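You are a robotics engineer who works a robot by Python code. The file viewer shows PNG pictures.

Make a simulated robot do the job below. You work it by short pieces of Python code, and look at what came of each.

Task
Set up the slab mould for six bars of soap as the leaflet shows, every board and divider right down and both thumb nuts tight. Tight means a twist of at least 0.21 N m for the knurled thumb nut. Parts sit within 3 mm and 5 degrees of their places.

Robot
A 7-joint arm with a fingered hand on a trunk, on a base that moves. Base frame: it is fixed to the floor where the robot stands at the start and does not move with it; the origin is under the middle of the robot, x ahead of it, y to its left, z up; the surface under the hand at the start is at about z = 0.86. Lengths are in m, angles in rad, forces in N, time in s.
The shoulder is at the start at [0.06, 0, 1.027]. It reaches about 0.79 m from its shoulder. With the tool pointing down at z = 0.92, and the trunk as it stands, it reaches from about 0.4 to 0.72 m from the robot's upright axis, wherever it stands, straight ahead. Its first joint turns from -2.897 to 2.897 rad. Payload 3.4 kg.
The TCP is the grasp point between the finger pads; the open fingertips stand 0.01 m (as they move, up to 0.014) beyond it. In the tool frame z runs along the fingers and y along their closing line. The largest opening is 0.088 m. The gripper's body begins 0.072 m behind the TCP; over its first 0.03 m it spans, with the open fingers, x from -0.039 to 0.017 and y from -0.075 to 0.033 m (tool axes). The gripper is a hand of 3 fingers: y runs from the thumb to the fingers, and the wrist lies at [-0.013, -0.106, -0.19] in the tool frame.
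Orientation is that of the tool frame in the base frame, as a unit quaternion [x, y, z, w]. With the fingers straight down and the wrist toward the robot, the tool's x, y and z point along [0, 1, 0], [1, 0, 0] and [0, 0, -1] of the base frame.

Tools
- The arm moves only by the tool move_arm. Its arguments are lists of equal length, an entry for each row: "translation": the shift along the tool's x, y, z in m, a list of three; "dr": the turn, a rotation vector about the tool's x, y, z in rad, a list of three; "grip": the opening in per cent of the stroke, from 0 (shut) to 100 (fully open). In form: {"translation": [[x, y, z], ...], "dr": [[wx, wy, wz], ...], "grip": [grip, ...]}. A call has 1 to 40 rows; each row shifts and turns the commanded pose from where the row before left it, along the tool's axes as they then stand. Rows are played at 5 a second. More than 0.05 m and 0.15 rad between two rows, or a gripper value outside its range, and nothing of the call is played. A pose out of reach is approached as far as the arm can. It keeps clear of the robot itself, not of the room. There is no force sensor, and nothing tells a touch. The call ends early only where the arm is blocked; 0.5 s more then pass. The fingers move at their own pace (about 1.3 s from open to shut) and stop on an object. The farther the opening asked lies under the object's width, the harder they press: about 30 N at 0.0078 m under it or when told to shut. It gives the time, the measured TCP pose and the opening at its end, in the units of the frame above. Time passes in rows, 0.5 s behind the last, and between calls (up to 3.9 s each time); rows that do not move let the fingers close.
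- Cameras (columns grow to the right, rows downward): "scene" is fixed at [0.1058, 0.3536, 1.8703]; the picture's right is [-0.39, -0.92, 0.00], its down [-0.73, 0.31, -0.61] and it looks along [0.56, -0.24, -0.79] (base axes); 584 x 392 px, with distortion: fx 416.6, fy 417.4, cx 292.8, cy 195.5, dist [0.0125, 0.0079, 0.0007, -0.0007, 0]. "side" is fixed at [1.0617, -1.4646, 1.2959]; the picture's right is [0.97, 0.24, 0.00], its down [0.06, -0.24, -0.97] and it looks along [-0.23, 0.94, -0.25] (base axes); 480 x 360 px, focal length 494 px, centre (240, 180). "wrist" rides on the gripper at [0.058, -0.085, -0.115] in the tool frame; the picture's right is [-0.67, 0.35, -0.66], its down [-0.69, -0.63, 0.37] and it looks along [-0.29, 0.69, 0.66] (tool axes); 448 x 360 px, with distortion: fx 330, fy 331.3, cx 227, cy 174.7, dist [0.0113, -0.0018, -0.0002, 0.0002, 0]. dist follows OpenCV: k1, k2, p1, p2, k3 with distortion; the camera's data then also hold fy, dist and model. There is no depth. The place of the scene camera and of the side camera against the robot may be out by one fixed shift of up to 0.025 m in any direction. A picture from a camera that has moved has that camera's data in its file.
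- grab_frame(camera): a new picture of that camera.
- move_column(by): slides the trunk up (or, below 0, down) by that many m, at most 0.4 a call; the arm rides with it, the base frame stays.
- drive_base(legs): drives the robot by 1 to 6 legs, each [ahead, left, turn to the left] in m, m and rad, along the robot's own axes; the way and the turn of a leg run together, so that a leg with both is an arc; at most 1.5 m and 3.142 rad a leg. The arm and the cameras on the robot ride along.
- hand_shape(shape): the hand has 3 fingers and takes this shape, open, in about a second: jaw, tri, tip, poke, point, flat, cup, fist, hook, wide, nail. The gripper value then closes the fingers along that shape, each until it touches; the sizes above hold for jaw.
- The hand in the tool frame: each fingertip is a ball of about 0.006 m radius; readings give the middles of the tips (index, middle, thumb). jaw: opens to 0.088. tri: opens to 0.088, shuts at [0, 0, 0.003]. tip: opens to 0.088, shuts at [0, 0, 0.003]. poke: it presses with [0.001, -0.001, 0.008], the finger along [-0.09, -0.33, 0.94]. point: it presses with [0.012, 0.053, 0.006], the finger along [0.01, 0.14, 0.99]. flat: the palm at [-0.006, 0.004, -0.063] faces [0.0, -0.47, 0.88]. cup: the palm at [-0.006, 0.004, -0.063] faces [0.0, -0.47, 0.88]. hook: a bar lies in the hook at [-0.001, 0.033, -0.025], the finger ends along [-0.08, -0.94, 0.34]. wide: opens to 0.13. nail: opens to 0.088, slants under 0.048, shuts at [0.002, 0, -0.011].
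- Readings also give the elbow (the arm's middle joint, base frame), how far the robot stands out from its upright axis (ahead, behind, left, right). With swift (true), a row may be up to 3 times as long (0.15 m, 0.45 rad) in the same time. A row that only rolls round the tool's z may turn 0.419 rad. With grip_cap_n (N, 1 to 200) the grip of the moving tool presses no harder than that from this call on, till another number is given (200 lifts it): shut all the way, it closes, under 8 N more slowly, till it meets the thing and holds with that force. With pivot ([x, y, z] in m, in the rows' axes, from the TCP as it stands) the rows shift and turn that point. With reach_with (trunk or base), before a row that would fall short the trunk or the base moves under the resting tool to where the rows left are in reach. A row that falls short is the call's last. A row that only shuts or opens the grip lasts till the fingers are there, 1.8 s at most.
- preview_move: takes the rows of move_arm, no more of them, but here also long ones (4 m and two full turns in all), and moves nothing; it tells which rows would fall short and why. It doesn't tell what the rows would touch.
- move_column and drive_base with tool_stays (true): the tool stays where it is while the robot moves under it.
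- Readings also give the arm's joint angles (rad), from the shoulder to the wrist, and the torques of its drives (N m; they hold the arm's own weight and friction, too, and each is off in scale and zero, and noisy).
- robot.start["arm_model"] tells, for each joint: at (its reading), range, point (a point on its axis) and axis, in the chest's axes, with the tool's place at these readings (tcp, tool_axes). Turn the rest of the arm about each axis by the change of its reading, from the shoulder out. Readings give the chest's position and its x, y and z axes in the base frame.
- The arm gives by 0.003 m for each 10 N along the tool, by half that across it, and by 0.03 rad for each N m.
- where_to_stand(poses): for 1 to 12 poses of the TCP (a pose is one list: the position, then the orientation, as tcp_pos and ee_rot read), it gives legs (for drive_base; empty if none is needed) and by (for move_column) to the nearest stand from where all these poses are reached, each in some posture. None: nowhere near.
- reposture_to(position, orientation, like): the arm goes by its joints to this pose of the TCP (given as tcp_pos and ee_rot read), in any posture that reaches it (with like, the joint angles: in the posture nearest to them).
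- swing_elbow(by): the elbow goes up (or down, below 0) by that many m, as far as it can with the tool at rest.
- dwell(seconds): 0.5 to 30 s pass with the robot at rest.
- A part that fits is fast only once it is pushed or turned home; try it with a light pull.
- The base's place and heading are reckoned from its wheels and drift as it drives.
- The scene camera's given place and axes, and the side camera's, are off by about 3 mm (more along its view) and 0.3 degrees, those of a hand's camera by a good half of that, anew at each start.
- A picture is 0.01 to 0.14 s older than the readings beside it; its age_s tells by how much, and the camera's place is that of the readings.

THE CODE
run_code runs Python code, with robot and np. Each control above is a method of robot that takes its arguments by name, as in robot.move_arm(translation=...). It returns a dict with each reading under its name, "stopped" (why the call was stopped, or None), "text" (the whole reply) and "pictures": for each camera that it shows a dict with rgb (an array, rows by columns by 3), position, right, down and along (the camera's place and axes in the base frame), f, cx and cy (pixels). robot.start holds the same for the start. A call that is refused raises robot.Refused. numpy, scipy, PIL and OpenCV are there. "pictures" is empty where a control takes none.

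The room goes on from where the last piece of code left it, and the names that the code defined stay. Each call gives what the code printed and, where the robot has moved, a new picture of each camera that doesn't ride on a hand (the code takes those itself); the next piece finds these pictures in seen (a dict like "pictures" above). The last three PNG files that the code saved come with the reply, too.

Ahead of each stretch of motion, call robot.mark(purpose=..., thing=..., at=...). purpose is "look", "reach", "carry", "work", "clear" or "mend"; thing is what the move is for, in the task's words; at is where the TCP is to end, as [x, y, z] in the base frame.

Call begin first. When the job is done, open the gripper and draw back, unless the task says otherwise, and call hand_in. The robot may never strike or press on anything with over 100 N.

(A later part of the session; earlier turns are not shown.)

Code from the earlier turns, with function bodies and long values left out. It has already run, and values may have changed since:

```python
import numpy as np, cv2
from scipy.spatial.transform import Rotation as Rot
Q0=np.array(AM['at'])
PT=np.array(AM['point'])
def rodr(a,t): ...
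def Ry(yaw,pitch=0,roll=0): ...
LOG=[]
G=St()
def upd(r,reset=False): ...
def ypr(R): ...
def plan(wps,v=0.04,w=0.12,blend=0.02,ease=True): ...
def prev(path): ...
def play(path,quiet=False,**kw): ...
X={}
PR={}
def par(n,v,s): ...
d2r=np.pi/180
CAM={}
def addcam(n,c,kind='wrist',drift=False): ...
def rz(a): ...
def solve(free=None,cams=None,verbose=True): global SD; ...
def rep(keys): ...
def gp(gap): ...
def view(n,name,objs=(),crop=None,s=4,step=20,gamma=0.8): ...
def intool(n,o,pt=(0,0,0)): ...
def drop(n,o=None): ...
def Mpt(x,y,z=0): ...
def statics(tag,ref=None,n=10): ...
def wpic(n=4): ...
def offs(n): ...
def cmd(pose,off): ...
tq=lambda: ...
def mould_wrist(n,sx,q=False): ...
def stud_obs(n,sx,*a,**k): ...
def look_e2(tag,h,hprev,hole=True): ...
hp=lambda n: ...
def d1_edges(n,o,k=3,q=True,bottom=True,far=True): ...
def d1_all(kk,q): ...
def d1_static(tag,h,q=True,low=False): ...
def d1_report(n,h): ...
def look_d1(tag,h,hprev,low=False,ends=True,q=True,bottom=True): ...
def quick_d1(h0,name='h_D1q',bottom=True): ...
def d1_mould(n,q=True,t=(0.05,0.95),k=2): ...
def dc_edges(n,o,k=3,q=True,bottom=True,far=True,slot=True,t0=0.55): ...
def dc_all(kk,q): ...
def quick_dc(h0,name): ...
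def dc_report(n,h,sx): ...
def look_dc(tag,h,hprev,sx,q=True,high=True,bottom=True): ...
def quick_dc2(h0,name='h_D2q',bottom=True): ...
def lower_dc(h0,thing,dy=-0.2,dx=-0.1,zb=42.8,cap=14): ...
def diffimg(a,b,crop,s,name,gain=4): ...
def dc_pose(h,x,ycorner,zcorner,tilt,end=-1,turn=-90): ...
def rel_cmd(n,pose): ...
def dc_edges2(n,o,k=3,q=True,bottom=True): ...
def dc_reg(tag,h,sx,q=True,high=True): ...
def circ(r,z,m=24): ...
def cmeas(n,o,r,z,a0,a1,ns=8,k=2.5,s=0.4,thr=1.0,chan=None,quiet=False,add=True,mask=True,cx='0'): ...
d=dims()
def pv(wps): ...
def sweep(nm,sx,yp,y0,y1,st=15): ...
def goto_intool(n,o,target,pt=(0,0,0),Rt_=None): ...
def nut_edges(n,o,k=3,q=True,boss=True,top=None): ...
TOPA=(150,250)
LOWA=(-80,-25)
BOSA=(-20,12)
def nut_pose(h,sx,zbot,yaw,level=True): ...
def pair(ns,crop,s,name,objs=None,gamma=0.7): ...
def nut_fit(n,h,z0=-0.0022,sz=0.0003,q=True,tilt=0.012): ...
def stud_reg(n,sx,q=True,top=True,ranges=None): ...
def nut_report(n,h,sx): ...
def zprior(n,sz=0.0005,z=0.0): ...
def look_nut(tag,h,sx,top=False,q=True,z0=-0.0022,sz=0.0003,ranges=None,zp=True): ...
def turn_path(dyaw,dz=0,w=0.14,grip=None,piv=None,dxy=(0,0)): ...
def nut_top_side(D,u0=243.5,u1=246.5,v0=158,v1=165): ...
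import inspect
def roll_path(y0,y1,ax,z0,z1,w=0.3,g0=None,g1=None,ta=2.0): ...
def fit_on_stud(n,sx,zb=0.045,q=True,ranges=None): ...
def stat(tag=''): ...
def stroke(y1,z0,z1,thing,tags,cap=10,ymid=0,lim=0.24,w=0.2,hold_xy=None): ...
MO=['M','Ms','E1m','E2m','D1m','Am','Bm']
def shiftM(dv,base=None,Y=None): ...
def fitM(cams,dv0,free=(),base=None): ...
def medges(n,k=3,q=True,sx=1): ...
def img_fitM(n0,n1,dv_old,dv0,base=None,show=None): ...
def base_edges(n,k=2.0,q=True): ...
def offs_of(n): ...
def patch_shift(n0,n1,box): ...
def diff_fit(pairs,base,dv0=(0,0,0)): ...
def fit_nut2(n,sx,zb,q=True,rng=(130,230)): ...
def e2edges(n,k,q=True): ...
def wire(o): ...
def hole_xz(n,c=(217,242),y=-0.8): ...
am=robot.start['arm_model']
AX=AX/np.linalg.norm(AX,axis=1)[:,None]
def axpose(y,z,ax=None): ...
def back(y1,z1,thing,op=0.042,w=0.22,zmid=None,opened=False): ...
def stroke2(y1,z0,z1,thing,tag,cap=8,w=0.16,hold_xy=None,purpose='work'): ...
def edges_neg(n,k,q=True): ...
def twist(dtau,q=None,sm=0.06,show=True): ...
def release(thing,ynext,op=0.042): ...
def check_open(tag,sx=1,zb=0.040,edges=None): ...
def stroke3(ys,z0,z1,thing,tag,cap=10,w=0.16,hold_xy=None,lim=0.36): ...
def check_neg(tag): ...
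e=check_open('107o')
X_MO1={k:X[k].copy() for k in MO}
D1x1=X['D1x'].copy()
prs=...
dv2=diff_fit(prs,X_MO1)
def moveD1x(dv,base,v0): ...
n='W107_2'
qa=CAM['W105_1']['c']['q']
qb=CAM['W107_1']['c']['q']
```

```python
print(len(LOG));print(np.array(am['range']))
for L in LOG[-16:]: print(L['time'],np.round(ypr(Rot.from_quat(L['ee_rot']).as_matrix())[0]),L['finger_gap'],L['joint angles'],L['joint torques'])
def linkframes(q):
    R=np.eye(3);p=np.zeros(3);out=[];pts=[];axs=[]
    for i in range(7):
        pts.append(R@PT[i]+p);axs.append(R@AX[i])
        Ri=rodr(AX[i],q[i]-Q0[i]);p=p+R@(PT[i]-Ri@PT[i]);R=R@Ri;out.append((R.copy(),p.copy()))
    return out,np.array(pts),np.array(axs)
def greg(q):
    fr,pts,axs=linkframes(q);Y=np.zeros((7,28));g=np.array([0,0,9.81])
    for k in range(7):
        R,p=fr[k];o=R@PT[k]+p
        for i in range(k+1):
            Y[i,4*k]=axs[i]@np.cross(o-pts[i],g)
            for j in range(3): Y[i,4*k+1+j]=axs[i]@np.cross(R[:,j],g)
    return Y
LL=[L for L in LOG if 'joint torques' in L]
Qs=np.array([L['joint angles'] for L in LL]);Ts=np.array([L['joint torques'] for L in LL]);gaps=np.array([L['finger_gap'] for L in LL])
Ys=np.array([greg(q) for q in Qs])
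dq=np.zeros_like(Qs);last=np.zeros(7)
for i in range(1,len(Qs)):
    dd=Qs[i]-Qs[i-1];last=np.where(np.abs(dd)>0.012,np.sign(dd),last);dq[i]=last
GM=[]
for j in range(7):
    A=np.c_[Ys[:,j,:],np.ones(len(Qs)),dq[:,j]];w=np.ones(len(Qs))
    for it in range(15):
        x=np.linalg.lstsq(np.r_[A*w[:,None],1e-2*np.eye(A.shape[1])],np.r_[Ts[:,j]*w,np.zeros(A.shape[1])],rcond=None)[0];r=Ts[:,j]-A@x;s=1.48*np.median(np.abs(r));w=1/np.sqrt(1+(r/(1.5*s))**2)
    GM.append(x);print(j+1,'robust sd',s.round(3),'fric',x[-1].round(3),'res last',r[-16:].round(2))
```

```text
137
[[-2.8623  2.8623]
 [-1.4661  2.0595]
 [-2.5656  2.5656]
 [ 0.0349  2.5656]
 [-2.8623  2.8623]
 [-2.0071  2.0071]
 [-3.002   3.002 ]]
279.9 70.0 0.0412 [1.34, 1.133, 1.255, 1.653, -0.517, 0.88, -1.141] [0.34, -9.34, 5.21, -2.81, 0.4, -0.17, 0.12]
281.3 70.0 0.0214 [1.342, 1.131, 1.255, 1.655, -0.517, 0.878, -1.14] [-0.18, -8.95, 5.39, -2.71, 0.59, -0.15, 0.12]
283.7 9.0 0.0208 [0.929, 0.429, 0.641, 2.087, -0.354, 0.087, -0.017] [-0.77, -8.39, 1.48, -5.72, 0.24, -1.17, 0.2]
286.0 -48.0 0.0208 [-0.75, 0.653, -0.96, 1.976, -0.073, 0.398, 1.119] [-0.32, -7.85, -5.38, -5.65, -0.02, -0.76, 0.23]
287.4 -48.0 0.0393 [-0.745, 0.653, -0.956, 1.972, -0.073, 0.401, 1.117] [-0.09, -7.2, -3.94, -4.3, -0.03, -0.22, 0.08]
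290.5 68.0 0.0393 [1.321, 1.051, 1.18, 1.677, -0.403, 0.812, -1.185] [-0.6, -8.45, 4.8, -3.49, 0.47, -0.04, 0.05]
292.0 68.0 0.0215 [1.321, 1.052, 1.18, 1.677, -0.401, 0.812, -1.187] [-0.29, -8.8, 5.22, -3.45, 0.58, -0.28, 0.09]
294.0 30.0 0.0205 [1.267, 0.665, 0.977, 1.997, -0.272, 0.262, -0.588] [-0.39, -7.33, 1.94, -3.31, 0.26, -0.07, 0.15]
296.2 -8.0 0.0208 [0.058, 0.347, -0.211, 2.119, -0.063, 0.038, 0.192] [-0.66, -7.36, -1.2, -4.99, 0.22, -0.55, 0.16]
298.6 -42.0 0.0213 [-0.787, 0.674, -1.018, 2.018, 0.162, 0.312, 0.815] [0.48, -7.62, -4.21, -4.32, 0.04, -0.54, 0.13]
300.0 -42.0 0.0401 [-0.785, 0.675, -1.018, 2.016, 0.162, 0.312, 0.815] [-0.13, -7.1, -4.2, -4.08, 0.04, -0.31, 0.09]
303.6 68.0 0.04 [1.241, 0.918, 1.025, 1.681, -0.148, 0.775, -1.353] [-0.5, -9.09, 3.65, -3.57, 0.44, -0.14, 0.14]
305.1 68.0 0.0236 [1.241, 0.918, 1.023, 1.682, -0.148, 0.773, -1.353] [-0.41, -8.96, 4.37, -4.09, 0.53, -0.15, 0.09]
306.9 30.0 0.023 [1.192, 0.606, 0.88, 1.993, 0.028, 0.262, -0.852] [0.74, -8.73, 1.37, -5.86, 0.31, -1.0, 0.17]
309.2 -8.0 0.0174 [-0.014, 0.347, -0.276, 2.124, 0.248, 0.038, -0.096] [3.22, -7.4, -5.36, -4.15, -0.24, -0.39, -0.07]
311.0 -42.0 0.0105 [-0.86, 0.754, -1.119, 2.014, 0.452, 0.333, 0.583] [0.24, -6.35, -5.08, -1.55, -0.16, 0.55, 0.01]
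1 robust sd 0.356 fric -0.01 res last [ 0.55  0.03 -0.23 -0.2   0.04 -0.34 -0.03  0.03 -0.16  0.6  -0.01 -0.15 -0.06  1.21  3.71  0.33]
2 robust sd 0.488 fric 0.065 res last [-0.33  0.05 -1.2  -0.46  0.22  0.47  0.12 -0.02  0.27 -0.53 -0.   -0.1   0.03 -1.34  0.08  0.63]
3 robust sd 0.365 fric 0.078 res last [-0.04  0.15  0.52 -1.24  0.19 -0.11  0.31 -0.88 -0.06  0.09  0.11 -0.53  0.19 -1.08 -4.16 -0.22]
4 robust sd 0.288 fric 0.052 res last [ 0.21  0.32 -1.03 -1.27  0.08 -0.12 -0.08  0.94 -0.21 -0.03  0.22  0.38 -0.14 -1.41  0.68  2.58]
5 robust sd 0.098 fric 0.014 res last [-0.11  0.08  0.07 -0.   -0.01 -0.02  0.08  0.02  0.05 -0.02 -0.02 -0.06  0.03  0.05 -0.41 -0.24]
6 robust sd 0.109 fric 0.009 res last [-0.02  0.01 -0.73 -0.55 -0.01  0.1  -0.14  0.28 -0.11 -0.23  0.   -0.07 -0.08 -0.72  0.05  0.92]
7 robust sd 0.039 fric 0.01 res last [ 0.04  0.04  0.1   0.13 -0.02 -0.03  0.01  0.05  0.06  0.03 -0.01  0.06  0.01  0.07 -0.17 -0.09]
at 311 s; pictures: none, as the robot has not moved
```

```python
def grav(q): 
    Y=greg(q);return np.array([np.r_[Y[j],1,0]@GM[j] for j in range(7)])
SIGT=np.array([0.35,0.45,0.35,0.3,0.09,0.1,0.035])
def load(show=True): return twist(tq()-grav(G.q),show=show)
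PIV=np.array([0.0,-0.0008,0.])
SAX=Mpt(d.Ns,0,0)[:2]-[0.0036,0.0012]
R0_=G.Rc.copy();p0_=G.pc.copy();ex=R0_[:,0]
pa,Ra=axpose(-36,0.9455)
pth=[(p0_+ex*0.002+[0,0,0.0005],R0_,gp(0.018)),(p0_+ex*0.004+[0,0,0.002],R0_,gp(0.034)),(p0_+ex*0.004+[0,0,0.003],R0_,gp(0.044)),(p0_+ex*0.003+[0,0,0.0035],R0_,gp(0.044))]
ps=pth[-1][0]
for f in(0.1,0.35,0.65,0.9,1.0): pth.append((ps+(pa-ps)*f,Ry(-42+6*f*f),gp(0.044)))
sv=(G.pc.copy(),G.Rc.copy());G.pc,G.Rc=pa,Ra
p2=roll_path(-36,70,SAX,0.9455,0.9455,w=0.2,g0=gp(0.044),ta=1.5);G.pc,G.Rc=sv
m=len(p2);p2=[(p+[0,0,-0.0035*max(0,(i-(m-5))/4)],R,gp(0.044-0.003*i/(m-1))) for i,(p,R,g) in enumerate(p2)]
robot.mark(purpose='mend',thing='left thumb nut: free the fingers and centre the hand again after the mould slid',at=p2[-1][0].tolist())
play(pth+p2,quiet=True);stat('there');load()
n='W108';addcam(n,wpic(8));statics('108',n)
prs=[('S98','S108',(370,214,396,242),(-0.11,0.11,0.02)),('S98','S108',(296,246,324,274),(0.105,0.11,0.02)),('S98','S108',(326,228,356,254),(0.0,0.09,0.035)),('S98','S108',(266,194,280,216),(0.12,-0.1,0.01)),
     ('D98','D108',(182,181,204,207),(-0.105,0.11,0.02)),('D98','D108',(252,184,272,212),(-0.105,-0.11,0.02)),('D98','D108',(268,170,284,190),(0.105,-0.11,0.02))]
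dv2=diff_fit(prs,X_MO1)
shiftM(dv2,X_MO1);moveD1x(dv2,X_MO1,D1x1);print('left stud',Mpt(d.Ns,0,0))
PR['p_'+n]=(np.array([0.0008,-0.0003,-0.0013,0,0,0]),np.array([0.001]*3+[0.12*d2r]*3))
for kk in(4,2): e2edges(n,kk,True);solve(['p_'+n],[n],False)
o=fit_nut2(n,1,0.0397)
view(n,'/tmp/a.png',['E2m','D1x'],crop=(90,150,290,360),s=5,step=10,gamma=0.7)
```

```text
there yaw 69.6 (cmd 70.0) axis [691.6  68.5] z 945.2 cmd 942.0 gap 0.0418 tau [-0.51, -8.52, 3.1, -4.26, 0.41, 0.1, 0.04]
F [ 0.1 -0.4  0.7] M [-0.01  0.01] twist -0.070 ± 0.054 chi [ 0.6 -0.7  0.7  1.  -0.2 -0.4  0.  -0.1  0.2]
S108 (370, 214, 396, 242) [ 4.78 -0.97] 9.6
S108 (296, 246, 324, 274) [6.64 1.21] 8.8
S108 (326, 228, 356, 254) [5.36 0.61] 11.2
S108 (266, 194, 280, 216) [3.59 2.55] 8.7
D108 (182, 181, 204, 207) [-2.1  1.1] 7.1
D108 (252, 184, 272, 212) [-1.06  0.05] 10.6
D108 (268, 170, 284, 190) [-3.36  0.03] 8.8
dM [-6.65 -9.42] 2.33 res [-0.12 -0.11 -0.07  0.24  0.07 -0.36 -0.33 -0.2  -0.18  0.07 -0.14  0.33 -0.27  0.13]
left stud [0.6923 0.0685 0.8816]
rms 0.27 n 22 it 0
nut_W108 [692.28, 68.47, 944.87, 0.0, 0.13, -0.12] ± [0.29, 0.27, 0.66, 0.06, 0.55, 0.54]
p_W108 [1.39, 0.95, -1.0, -0.0, 0.01, -0.01] ± [0.58, 0.34, 0.74, 0.12, 0.12, 0.1]
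bottom/top in M [[0.01, 0.01, 40.05], [-0.04, 0.06, 63.24]] top in tool [-0.11 -2.16 -0.19] (array([0.0036, 0.0026, 0.0027]), array([ 0.0014, -0.0033, -0.0076]))
at 316 s; pictures: scene, side, a.png
```

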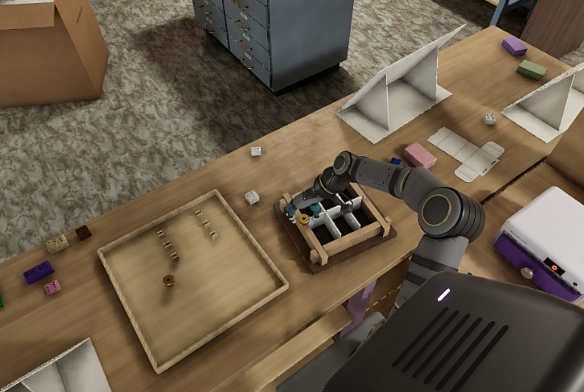

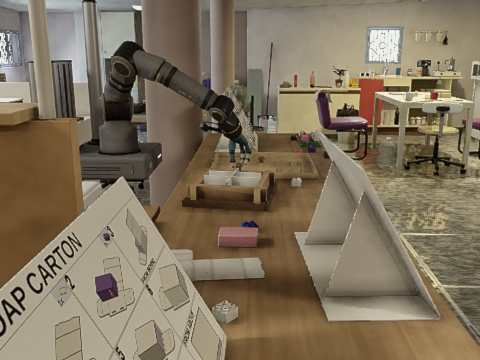

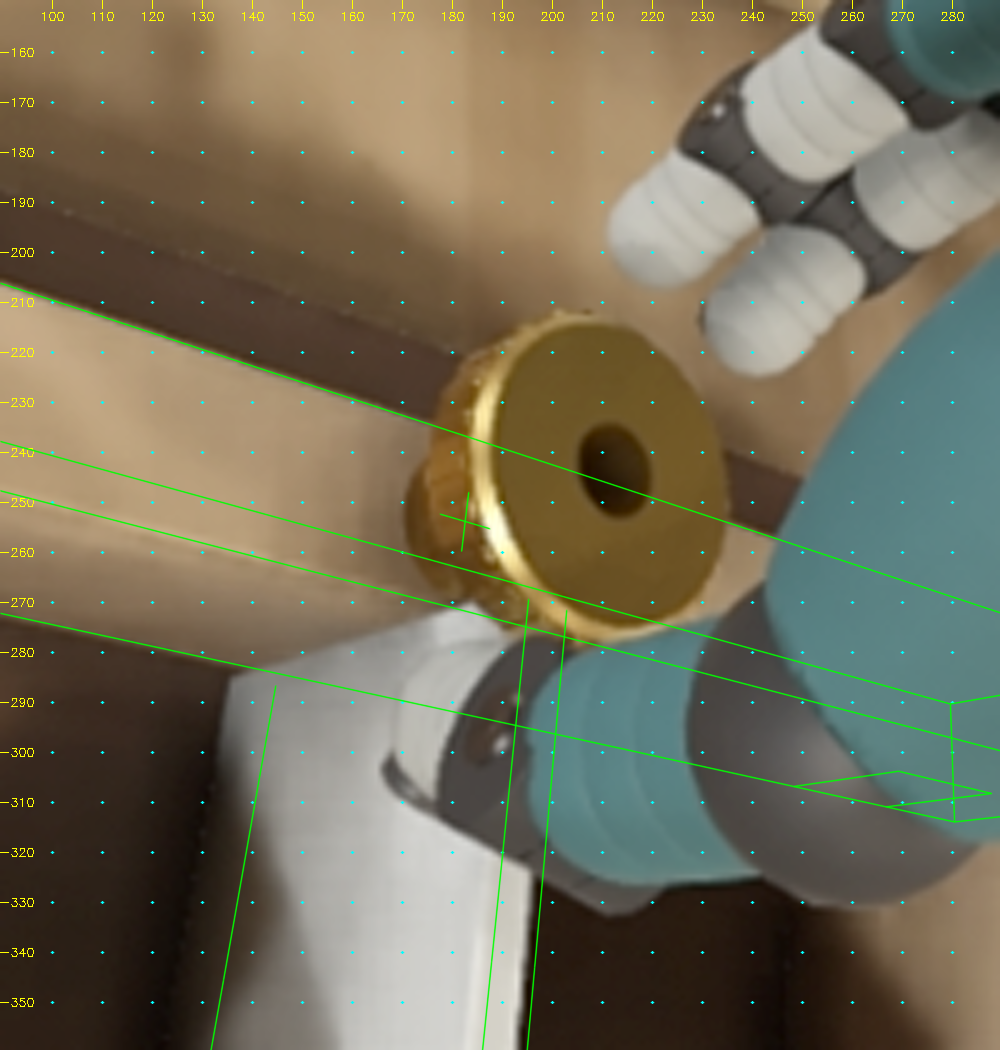

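```python
def tips_px(n,n0):
    return [patch_shift(n0,n,b)[0].round(2) for b in((172,272,200,296),(198,188,228,208))]
SAX=SAX+[-0.0005,-0.0012]
p,R=axpose(70,0.9405)
robot.mark(purpose='work',thing='left thumb nut: grip and tighten',at=axpose(40,0.9405)[0].tolist())
play([(p,R,gp(0.040)),(p,R,gp(0.036)),(p,R,0)],quiet=True,grip_cap_n=25);stat('closed');load()
addcam('W109c',wpic(6));print('nut x,z',*hole_xz('W109c'),G.r['fingertips'])
pair(['W108','W109c'],(110,150,290,330),4,'/tmp/a.png')
```

```text
closed yaw 69.5 (cmd 70.0) axis [689.7  66.1] z 944.9 cmd 940.5 gap 0.0233 tau [-1.19, -9.11, 4.43, -4.06, 0.79, -0.21, 0.11]
F [-0.6  2.  -0. ] M [ 0.01 -0.  ] twist 0.016 ± 0.054 chi [ 0.1  0.5 -0.1 -0.3  0.2  0.1 -0.1  0.1 -0.1]
nut x,z [-0.2 -2.4] [217.  240.2] [[0.0058, 0.0171, 0.0032], [-0.0101, 0.0169, 0.0021], [0.0014, -0.0171, 0.0025]]
at 317 s; pictures: scene, side, a.png
```

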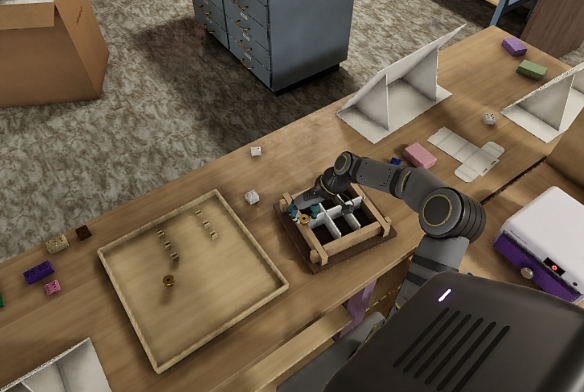

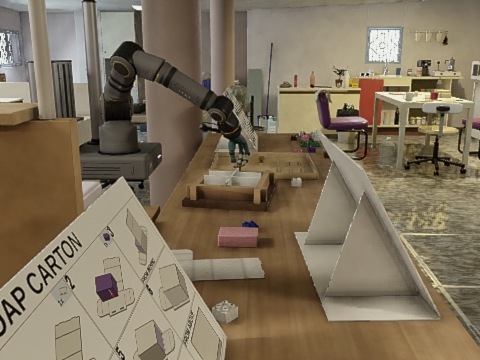

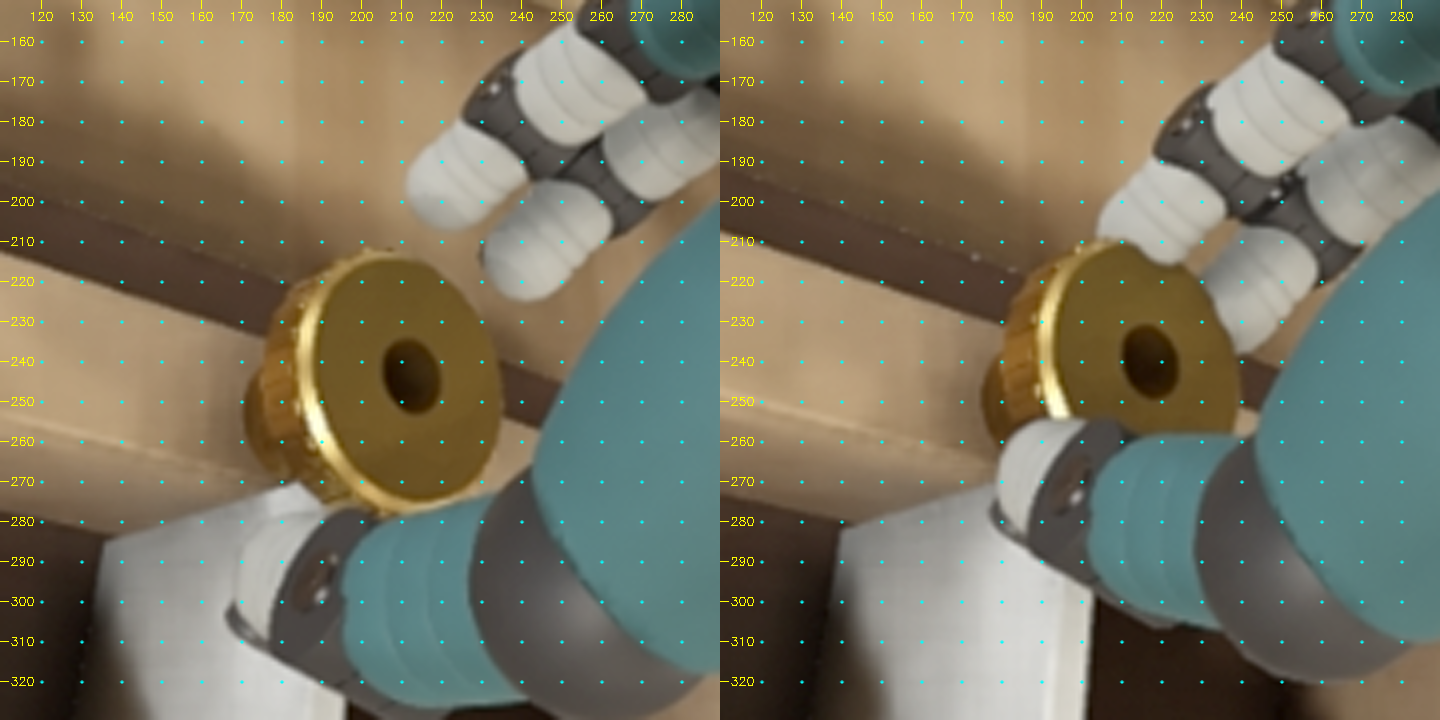

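```python
TL=[]
def tighten(tag,ref,ymin,step=8,target=0.32,nmax=6,z=None):
    x0=hole_xz(ref)[0]
    for i in range(nmax):
        y0=ypr(G.Rc)[0];y1=max(ymin,y0-step)
        if y1>y0-1: break
        zz=G.pc[2] if z is None else z
        play([axpose(y0+(y1-y0)*f,zz)+(0,) for f in(0.3,0.7,1.0)],quiet=True)
        n='W%s_%d'%(tag,i);addcam(n,wpic(3));xz,uv=hole_xz(n)
        print('yaw %.0f'%y1,'gap',G.r['finger_gap'],'nut',xz,uv,'tips',tips_px(n,ref),'tau7',tq()[6],'roterr',np.degrees(Rot.from_matrix(G.Rc.T@CAM[n]['tool'][1]).as_rotvec()).round(2),end=' ')
        w=load();TL.append((n,w))
        if w[5]>target or abs(xz[0]-x0[0])>1.3 or np.linalg.norm(w[:2])>4.5: break
    return n
n=tighten('109','W109c',20,nmax=4)
pair(['W109c',n],(110,150,290,330),4,'/tmp/a.png')
```

```text
yaw 62 gap 0.0222 nut [-0.9 -2.5] [218.  241.1] tips [array([4.28, 3.09]), array([-1.82,  0.08])] tau7 0.12 roterr [-0.24 -0.12  0.15] F [-2.1  2.8  0.6] M [-0.01 -0.02] twist 0.113 ± 0.054 chi [-1.1  1.1 -0.2 -1.6 -0.5  0.6  0.3 -0.2 -0.3]
yaw 54 gap 0.022 nut [-1.4 -2.6] [219.  241.7] tips [array([6.59, 4.85]), array([-0.98,  1.  ])] tau7 0.19 roterr [-0.26 -0.04 -0.17] F [-2.8  2.3  0.7] M [-0.01 -0.01] twist 0.228 ± 0.055 chi [-0.8  0.7 -0.4 -1.2 -0.3  0.5  0.2 -0.1 -0.2]
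yaw 46 gap 0.0219 nut [-1.9 -2.3] [219.5 242.6] tips [array([4.69, 3.68]), array([1.89, 2.74])] tau7 0.28 roterr [-0.24  0.26 -0.79] F [-4.5  1.9  1.8] M [-0.01 -0.01] twist 0.425 ± 0.055 chi [-0.4  0.9  0.  -1.1 -0.5  0.5  0.2 -0.1 -0.2]
at 321 s; pictures: scene, side, a.png
```

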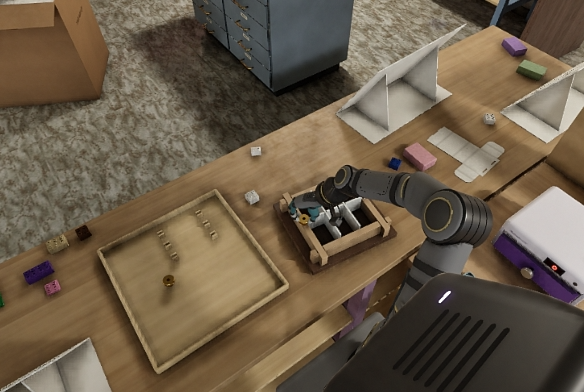

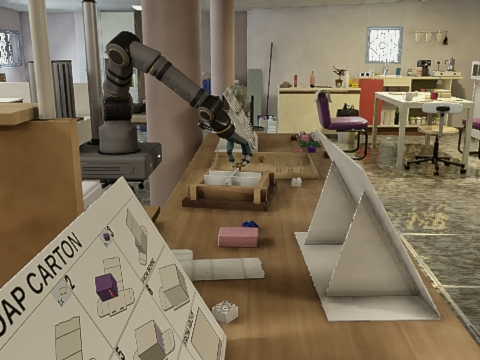

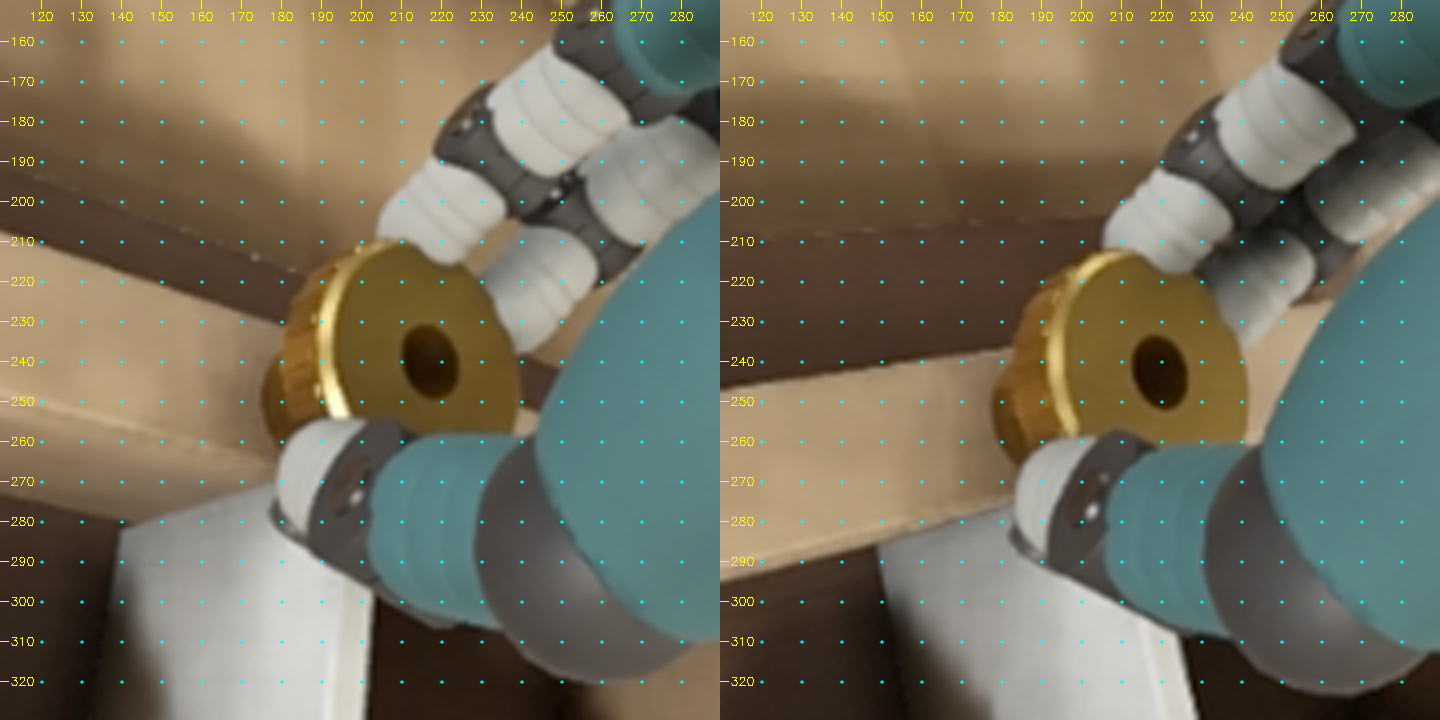

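```python
t1=tq()
robot.mark(purpose='clear',thing='left thumb nut: let go',at=(G.pc+[0,0,0.045]).tolist())
play([(G.pc.copy(),G.Rc.copy(),gp(0.043))],quiet=True);stat('open');twist(t1-tq());load()
n='W110';addcam(n,wpic(8));statics('110',n)
prs=[('S108','S110',(370,214,396,242),(-0.11,0.11,0.02)),('S108','S110',(302,246,330,274),(0.105,0.11,0.02)),('S108','S110',(330,232,360,256),(0.0,0.09,0.035)),('S108','S110',(270,196,284,218),(0.12,-0.1,0.01)),
     ('D108','D110',(180,181,202,208),(-0.105,0.11,0.02)),('D108','D110',(251,184,271,212),(-0.105,-0.11,0.02))]
X_MO2={k:X[k].copy() for k in MO};D1x2=X['D1x'].copy()
dv3=diff_fit(prs,X_MO2)
PR['p_'+n]=(np.array([0.0008,0.0003,-0.0013,0,0,0]),np.array([0.001]*3+[0.12*d2r]*3))
for kk in(4,2): e2edges(n,kk,True);solve(['p_'+n],[n],False)
o=fit_nut2(n,1,0.0397)
print(X['N1'],X['N2'],G.r['robot x, y, heading'])
view('S110','/tmp/a.png',['N1'],crop=(150,262,190,302),s=20,step=10,gamma=0.7)
view(n,'/tmp/b.png',[],s=2,step=20,gamma=0.7)
```

```text
open yaw 45.9 (cmd 46.0) axis [689.4  66.8] z 943.5 cmd 940.5 gap 0.0433 tau [0.1, -7.89, 2.85, -4.08, 0.31, -0.08, 0.1]
F [-4.5  3.   1.8] M [-0. -0.] twist 0.400 ± 0.055 chi [ 0.1  0.7  0.5 -0.5 -0.6  0.2  0.2 -0.1 -0.1]
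F [ 0.1 -1.  -0.1] M [-0.   -0.01] twist 0.022 ± 0.055 chi [-0.6  0.2 -0.6 -0.6  0.   0.3  0.  -0.  -0.1]
S110 (370, 214, 396, 242) [-0.    0.01] 2.4
S110 (302, 246, 330, 274) [0.01 0.01] 1.8
S110 (330, 232, 360, 256) [0. 0.] 1.3
S110 (270, 196, 284, 218) [0.01 0.  ] 3.9
D110 (180, 181, 202, 208) [0.   0.02] 1.6
D110 (251, 184, 271, 212) [0.01 0.01] 2.2
dM [-0. -0.] 0.0 res [ 0.01 -0.01 -0.   -0.   -0.   -0.   -0.01  0.   -0.   -0.02 -0.01 -0.01]
rms 0.24 n 21 it 0
nut_W110 [692.29, 68.47, 944.76, -0.0, 0.02, -0.15] ± [0.29, 0.18, 1.11, 0.06, 0.55, 0.53]
p_W110 [1.38, 0.28, -1.4, -0.0, 0.01, -0.01] ± [0.73, 0.18, 0.89, 0.12, 0.12, 0.1]
bottom/top in M [[-0.04, -0.01, 39.93], [-0.05, 0.05, 63.13]] top in tool [ 0.15 -0.47 -2.04] (array([0.0037, 0.0021, 0.0022]), array([ 0.005 , -0.0031, -0.0013]))
[0.6903 0.4505 0.8897] [0.7063 0.3347 0.8896] [0.197, 0.0801, 0.218]
at 322 s; pictures: scene, side, a.png, b.png
```

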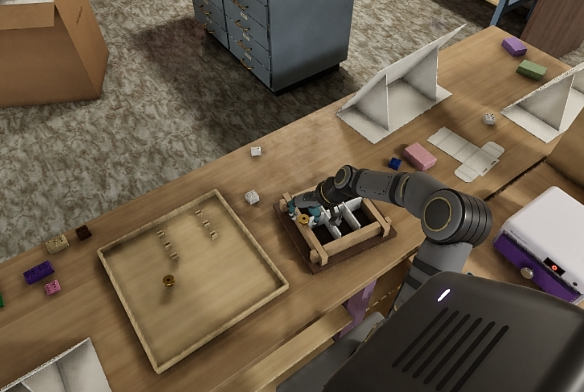

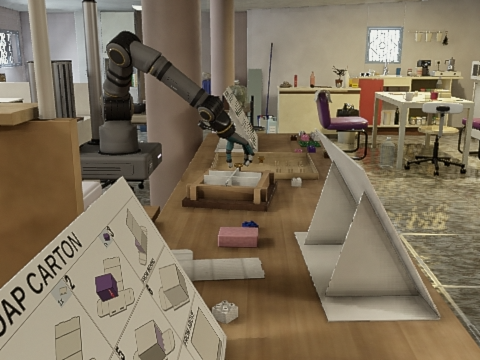

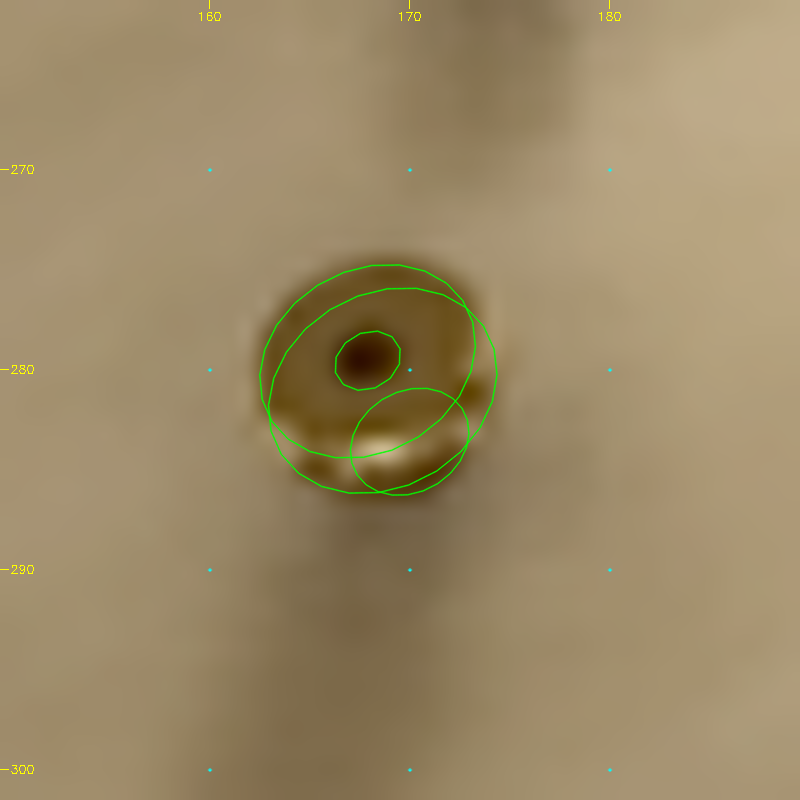

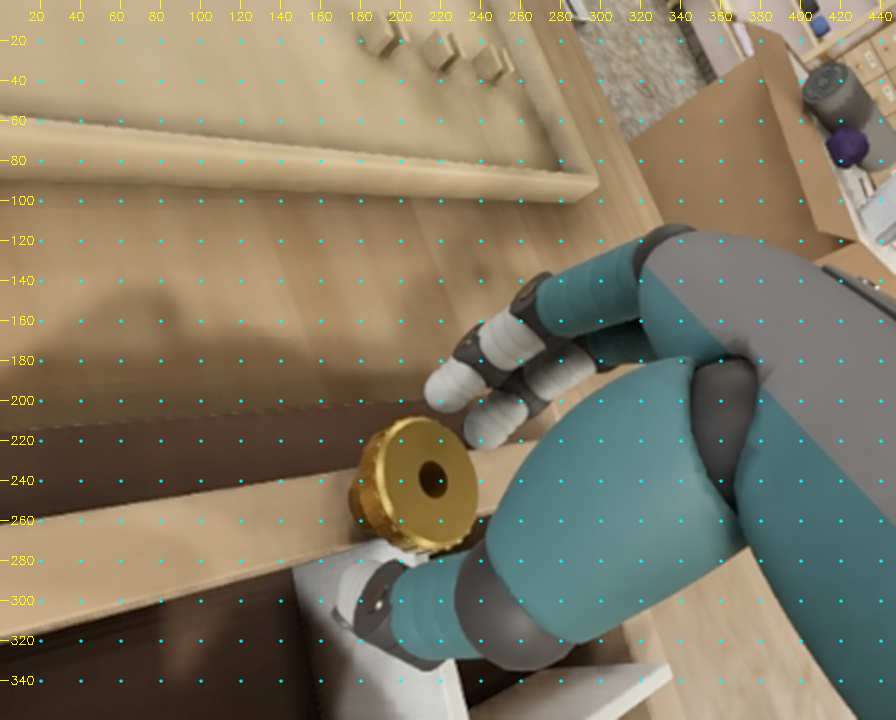

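```python
OFF=np.array([0.003,0.0018,0.002])
R=Ry(45);N1p=X['N1'][:3]
hov=N1p-R@np.array([-0.0012,-0.0008,0.021])-OFF
pth=plan([(G.pc+[0,0,0.030],G.Rc,gp(0.043),0.015),(np.array([0.688,0.12,0.985]),R,gp(0.043),0.035),(np.array([hov[0],0.39,0.975]),R,gp(0.041),0.04),(hov+[0,-0.004,0.025],R,gp(0.041),0.03),(hov,R,gp(0.041),0.015)],v=0.04,blend=0.02)
if prev(pth):
    robot.mark(purpose='reach',thing='second thumb nut',at=hov.tolist())
    play(pth);load()
    n='W111';addcam(n,wpic(8));statics('111',n)
    view(n,'/tmp/a.png',['N1'],crop=(110,170,290,330),s=5,step=10,gamma=0.7)
    view('S111','/tmp/b.png',[],crop=(265,160,405,285),s=8,step=10,gamma=0.7)
```

```text
16 rows: every row is in reach
fingertips at the last pose, as now bent (base frame): [[0.707, 0.474, 0.909], [0.717, 0.464, 0.909], [0.671, 0.431, 0.91]]
t 326.4 stop None tcp [0.6922 0.453  0.9134] err mm [5.2283 2.8681 4.6526] ZYX [44.822  -0.1058  0.044 ] roterr deg [ 0.1059 -0.0439 -0.178 ] gap 0.043
  q [-0.276  0.777  0.195  1.522 -0.093  0.213 -0.11 ] tau [0.38, -12.02, 0.51, -4.98, 0.18, -0.34, 0.04] chest [0.1965, 0.0819, 1.1197] elbow [0.4354, 0.1971, 1.2839]
F [-0.4 -1.5 -1.2] M [-0.01  0.01] twist -0.038 ± 0.061 chi [-0.8  0.4 -0.4 -1.  -0.8  0.6  0.3 -0.2  0.1]
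at 326 s; pictures: scene, side, a.png, b.png
```

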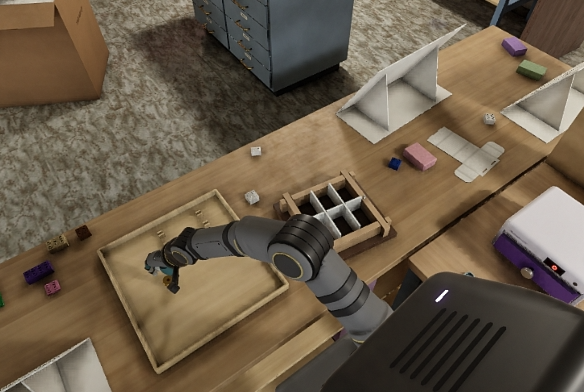

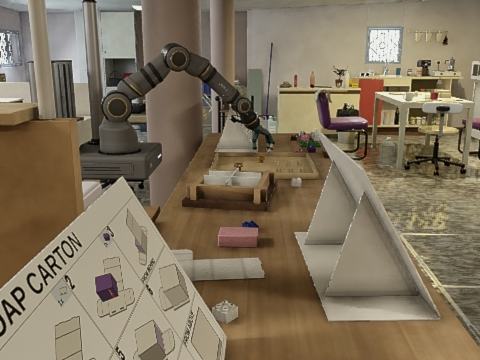

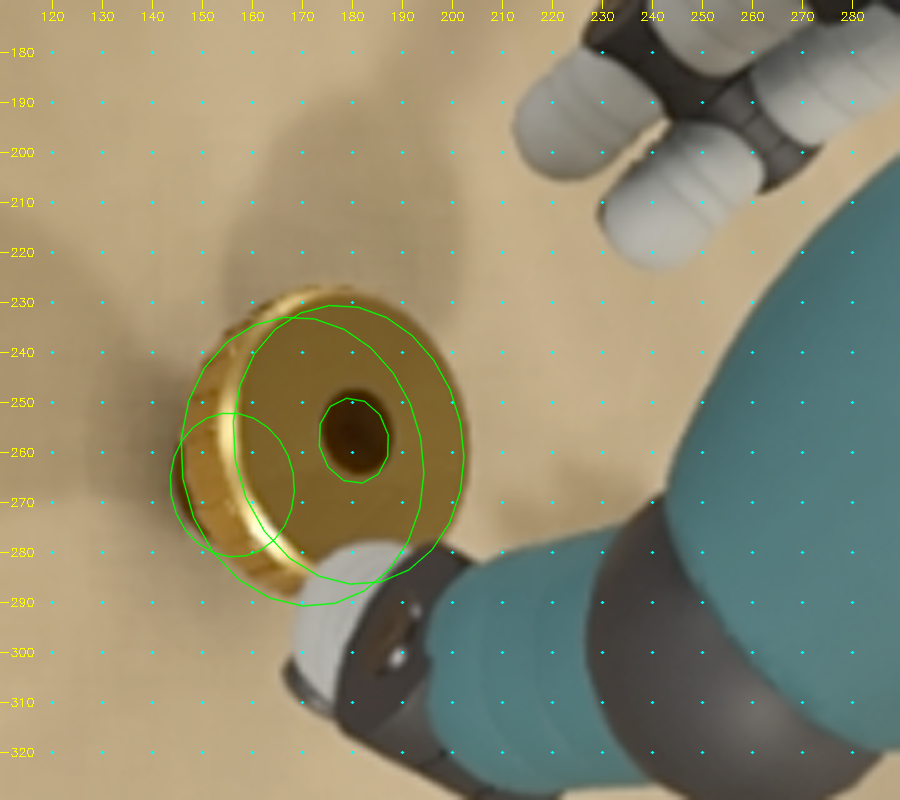

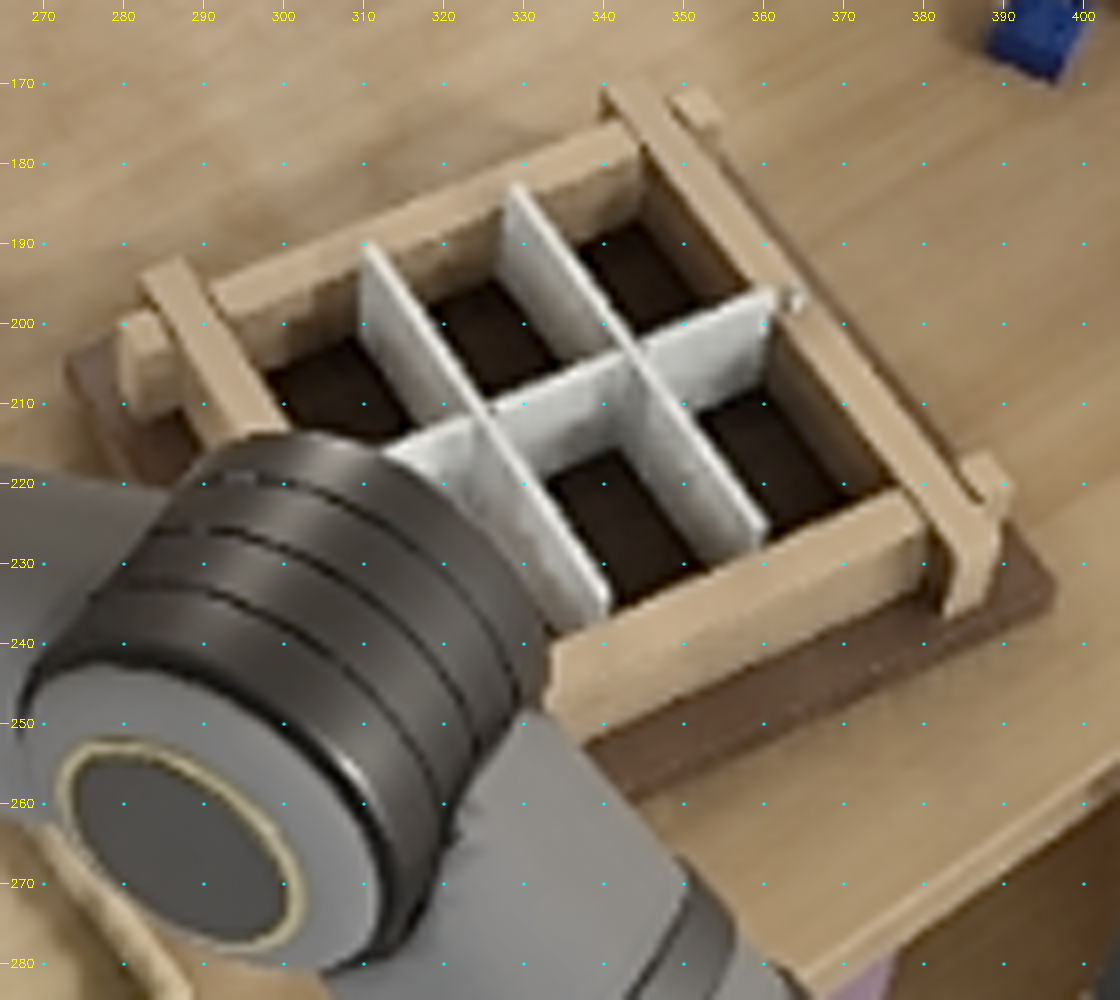

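```python
n='W111'
print(TOPA,LOWA,BOSA)
PR['p_'+n]=(np.zeros(6),np.array([0.0012]*3+[0.1*d2r]*3))
par('N1b',X['N1'][:3],[0.001,0.001,0.0006])
_wire1=wire
def wire(o): return _wire1('N1' if o=='N1b' or o.startswith('nut_') else o)
for kk in(4,2):
    drop(n,'N1b');kw=dict(k=kk,quiet=kk>2,mask=False)
    cmeas(n,'N1b','Rh','0',0,330,12,s=0.3,**kw)
    cmeas(n,'N1b','Rn-Cc*0.6','-Cc*0.2',*TOPA,6,chan=[0.5,0.5,-1],s=0.6,**kw)
    cmeas(n,'N1b','Rn-Cc*0.5','-Tn+Cc*0.5',*LOWA,5,s=0.6,**kw)
    solve(['N1b','p_'+n],[n],kk==2)
rep(['N1b','p_'+n]);print(intool(n,'N1b'),offs(n))
for m in('W78','W79','W80'):
    if m in CAM: print(m,CAM[m]['tool'][0],X['p_'+m][:3],intool(m,'N2'),CAM[m]['c']['cmd'][0])
view(n,'/tmp/a.png',['N1b'],crop=(130,215,230,305),s=9,step=10,gamma=0.7)
```

```text
(150, 250) (-80, -25) (-20, 12)
W111 N1b Rh 0 [-0.1, 0.0, 0.1, 0.2, 0.4, 0.4, 0.2, 0.2, -0.0, -0.2, -0.2, -0.0]
W111 N1b Rn-Cc*0.6 -Cc*0.2 [-0.7, -0.9, -1.7, -0.9, 0.8, 1.4]
W111 N1b Rn-Cc*0.5 -Tn+Cc*0.5 [-0.9, 1.3, 0.9, 0.1, 0.7]
rms 1.26 n 23 it 1
N1b [690.09, 450.8, 890.03] ± [0.8, 0.77, 0.56]
p_W111 [0.27, -0.38, -1.12, -0.0, -0.02, 0.0] ± [0.83, 0.77, 0.8, 0.1, 0.1, 0.1]
[ 0.5614 -3.6314 23.0381] (array([0.0061, 0.0028, 0.0043]), array([ 0.0019, -0.0018, -0.0035]))
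W78 [0.7058 0.3357 0.91  ] [-0.0005  0.      0.0011] [-1.4711 -0.0769 21.4165] [0.7048 0.3351 0.9106]
W79 [0.707  0.3381 0.8882] [-0.0007 -0.0008  0.0008] [-1.8124 -1.967  -0.635 ] [0.7051 0.3359 0.8876]
W80 [0.7062 0.3371 0.886 ] [0. 0. 0.] [-1.7241 -1.6723 -3.6015] [0.7042 0.335  0.8863]
at 326 s; pictures: a.png
```

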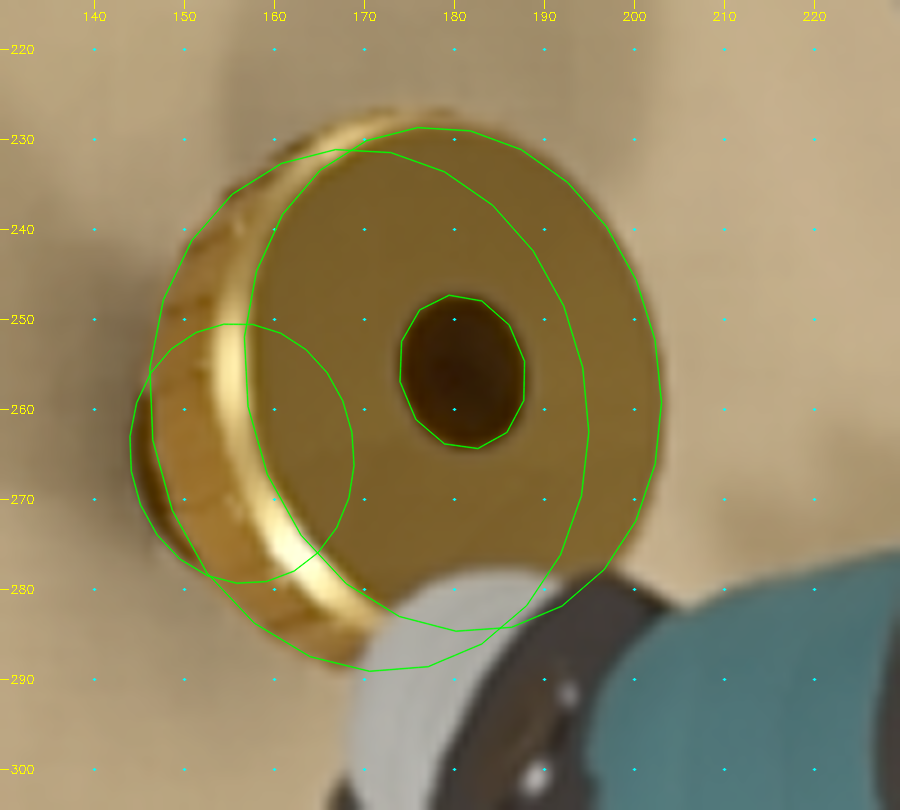

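```python
tg=G.pc+G.Rc@np.array([0.0012,-0.0023,0.0247])
robot.mark(purpose='reach',thing='second thumb nut',at=tg.tolist())
play(plan([(G.pc+G.Rc@np.array([0.0012,-0.0023,0.010]),G.Rc),(tg,G.Rc)],v=0.008,blend=0.004));load()
n='W112';addcam(n,wpic(8))
PR['p_'+n]=(np.zeros(6),np.array([0.0012]*3+[0.1*d2r]*3))
for kk in(5,2):
    drop(n,'N1b');kw=dict(k=kk,quiet=kk>2,mask=False)
    cmeas(n,'N1b','Rh','0',0,330,12,s=0.3,**kw)
    cmeas(n,'N1b','Rn-Cc*0.6','-Cc*0.2',*TOPA,6,chan=[0.5,0.5,-1],s=0.6,**kw)
    cmeas(n,'N1b','Rn-Cc*0.5','-Tn+Cc*0.5',*LOWA,5,s=0.6,**kw)
    solve(['N1b','p_W111','p_'+n],['W111',n],kk==2)
rep(['N1b','p_W111','p_'+n]);print(intool(n,'N1b'),offs(n),hole_xz(n))
view(n,'/tmp/a.png',['N1b'],crop=(130,160,290,330),s=5,step=10,gamma=0.7)
```

```text
t 328.1 stop None tcp [0.6905 0.4515 0.8891] err mm [6.0032 2.146  5.0526] ZYX [44.822  -0.1058  0.044 ] roterr deg [ 0.1059 -0.0439 -0.178 ] gap 0.043
  q [-0.279  0.827  0.188  1.531 -0.098  0.155 -0.112] tau [-0.48, -11.23, 0.19, -5.21, 0.16, -0.38, 0.13] chest [0.1965, 0.0819, 1.1197] elbow [0.4417, 0.199, 1.27]
F [-0.   0.2  0.6] M [ 0.01 -0.01] twist 0.046 ± 0.061 chi [ 1.  -0.1  0.9  0.5  0.3 -0.3 -0.1  0.1 -0.1]
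W112 N1b Rh 0 [0.0, 0.1, 0.1, 0.3, 0.2, 0.0, 0.1, 0.2, 0.2, -0.0, -0.1, -0.1]
W112 N1b Rn-Cc*0.6 -Cc*0.2 [-0.8, -0.8, -1.7, -1.3, 1.5]
W112 N1b Rn-Cc*0.5 -Tn+Cc*0.5 [1.3, 1.3, 0.8, -0.3, 0.2]
rms 1.26 n 45 it 1
N1b [689.84, 451.01, 890.25] ± [0.69, 0.65, 0.52]
p_W111 [0.11, -0.15, -1.04, -0.0, -0.02, 0.0] ± [0.75, 0.65, 0.78, 0.1, 0.1, 0.1]
p_W112 [0.55, -0.48, -0.96, -0.01, -0.02, 0.0] ± [0.76, 0.65, 0.7, 0.1, 0.1, 0.1]
[ 0.9357 -0.6847 -1.8515] (array([0.0065, 0.0015, 0.0044]), array([-0.0002, -0.0016, -0.003 ])) (array([ 1., -2.]), array([214.5, 238.7]))
at 328 s; pictures: scene, side, a.png
```

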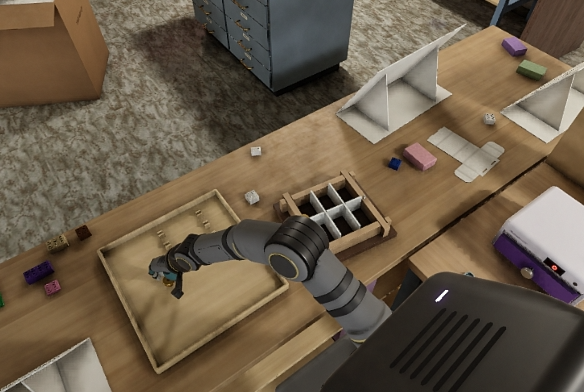

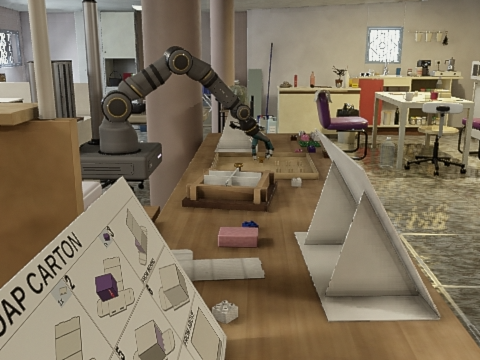

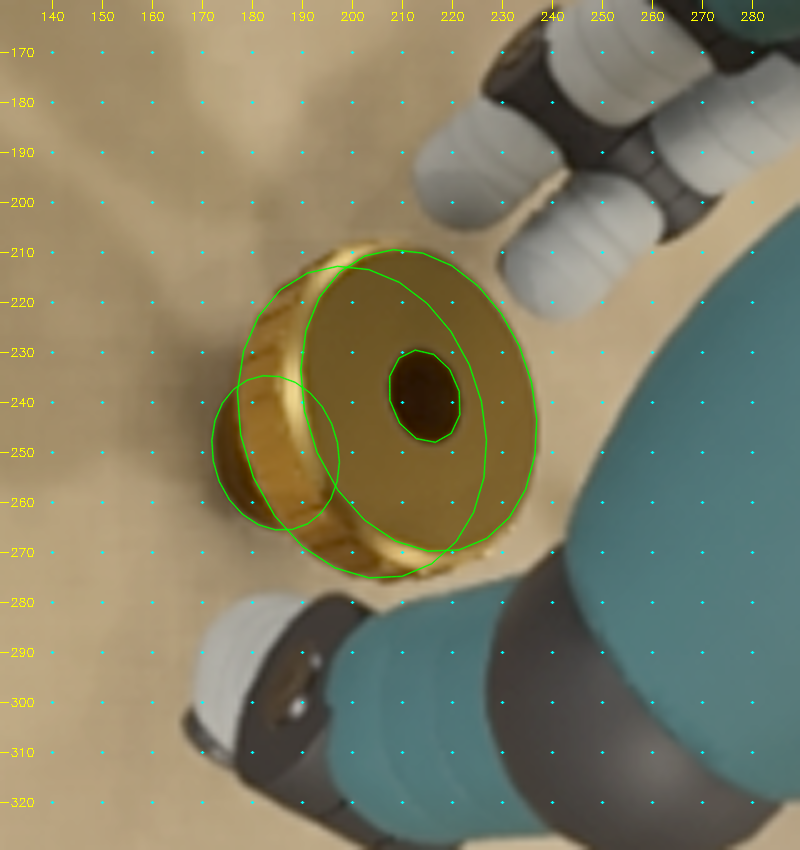

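```python
tg=G.pc+G.Rc@np.array([0.0017,0.0002,0.0])
robot.mark(purpose='reach',thing='second thumb nut',at=tg.tolist())
play([(tg,G.Rc,gp(0.038)),(tg,G.Rc,gp(0.035)),(tg,G.Rc,0)],grip_cap_n=9);load()
n='W113';addcam(n,wpic(8));print(hole_xz(n),G.r['fingertips'])
nut_fit(n,'h_N1',z0=-0.0016,sz=0.0006,q=False);rep(['h_N1'])
_wire2=wire
def wire(o): return _wire2('N1' if o.startswith('h_N1') else o)
view(n,'/tmp/a.png',['h_N1'],crop=(130,160,290,330),s=5,step=10,gamma=0.7)
```

```text
t 330.1 stop None tcp [0.6876 0.4527 0.8881] err mm [4.1639 2.0025 4.0526] ZYX [44.822  -0.1058  0.044 ] roterr deg [ 0.1059 -0.0439 -0.178 ] gap 0.0232
  q [-0.29   0.827  0.182  1.532 -0.096  0.152 -0.105] tau [0.12, -11.76, 0.2, -4.92, 0.14, -0.4, 0.1] chest [0.1964, 0.0819, 1.1197] elbow [0.4373, 0.2027, 1.2679]
F [-0.5 -0.6 -0.3] M [-0.01 -0.  ] twist 0.030 ± 0.061 chi [ 0.1  0.3  0.2 -0.7  0.1  0.3 -0.  -0.1 -0. ]
(array([-1.5, -3.2]), array([220. , 241.6])) [[0.0058, 0.0182, 0.0036], [-0.0094, 0.019, 0.0031], [-0.0002, -0.0187, 0.0025]]
W113 h_N1 Rh 0 [-0.1, 0.0, 0.0, 0.1, 0.0, 0.3, -0.0, 0.0, 0.1, -0.1, 0.2, 0.2]
W113 h_N1 Rb -Hn [-0.1, 0.1, 0.1, 0.1, 0.1]
h_N1 [-2.18, 0.2, -1.96, 0.14, -0.12, 0.0] ± [0.25, 0.33, 0.45, 0.5, 0.55, 0.06]
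at 330 s; pictures: scene, side, a.png
```

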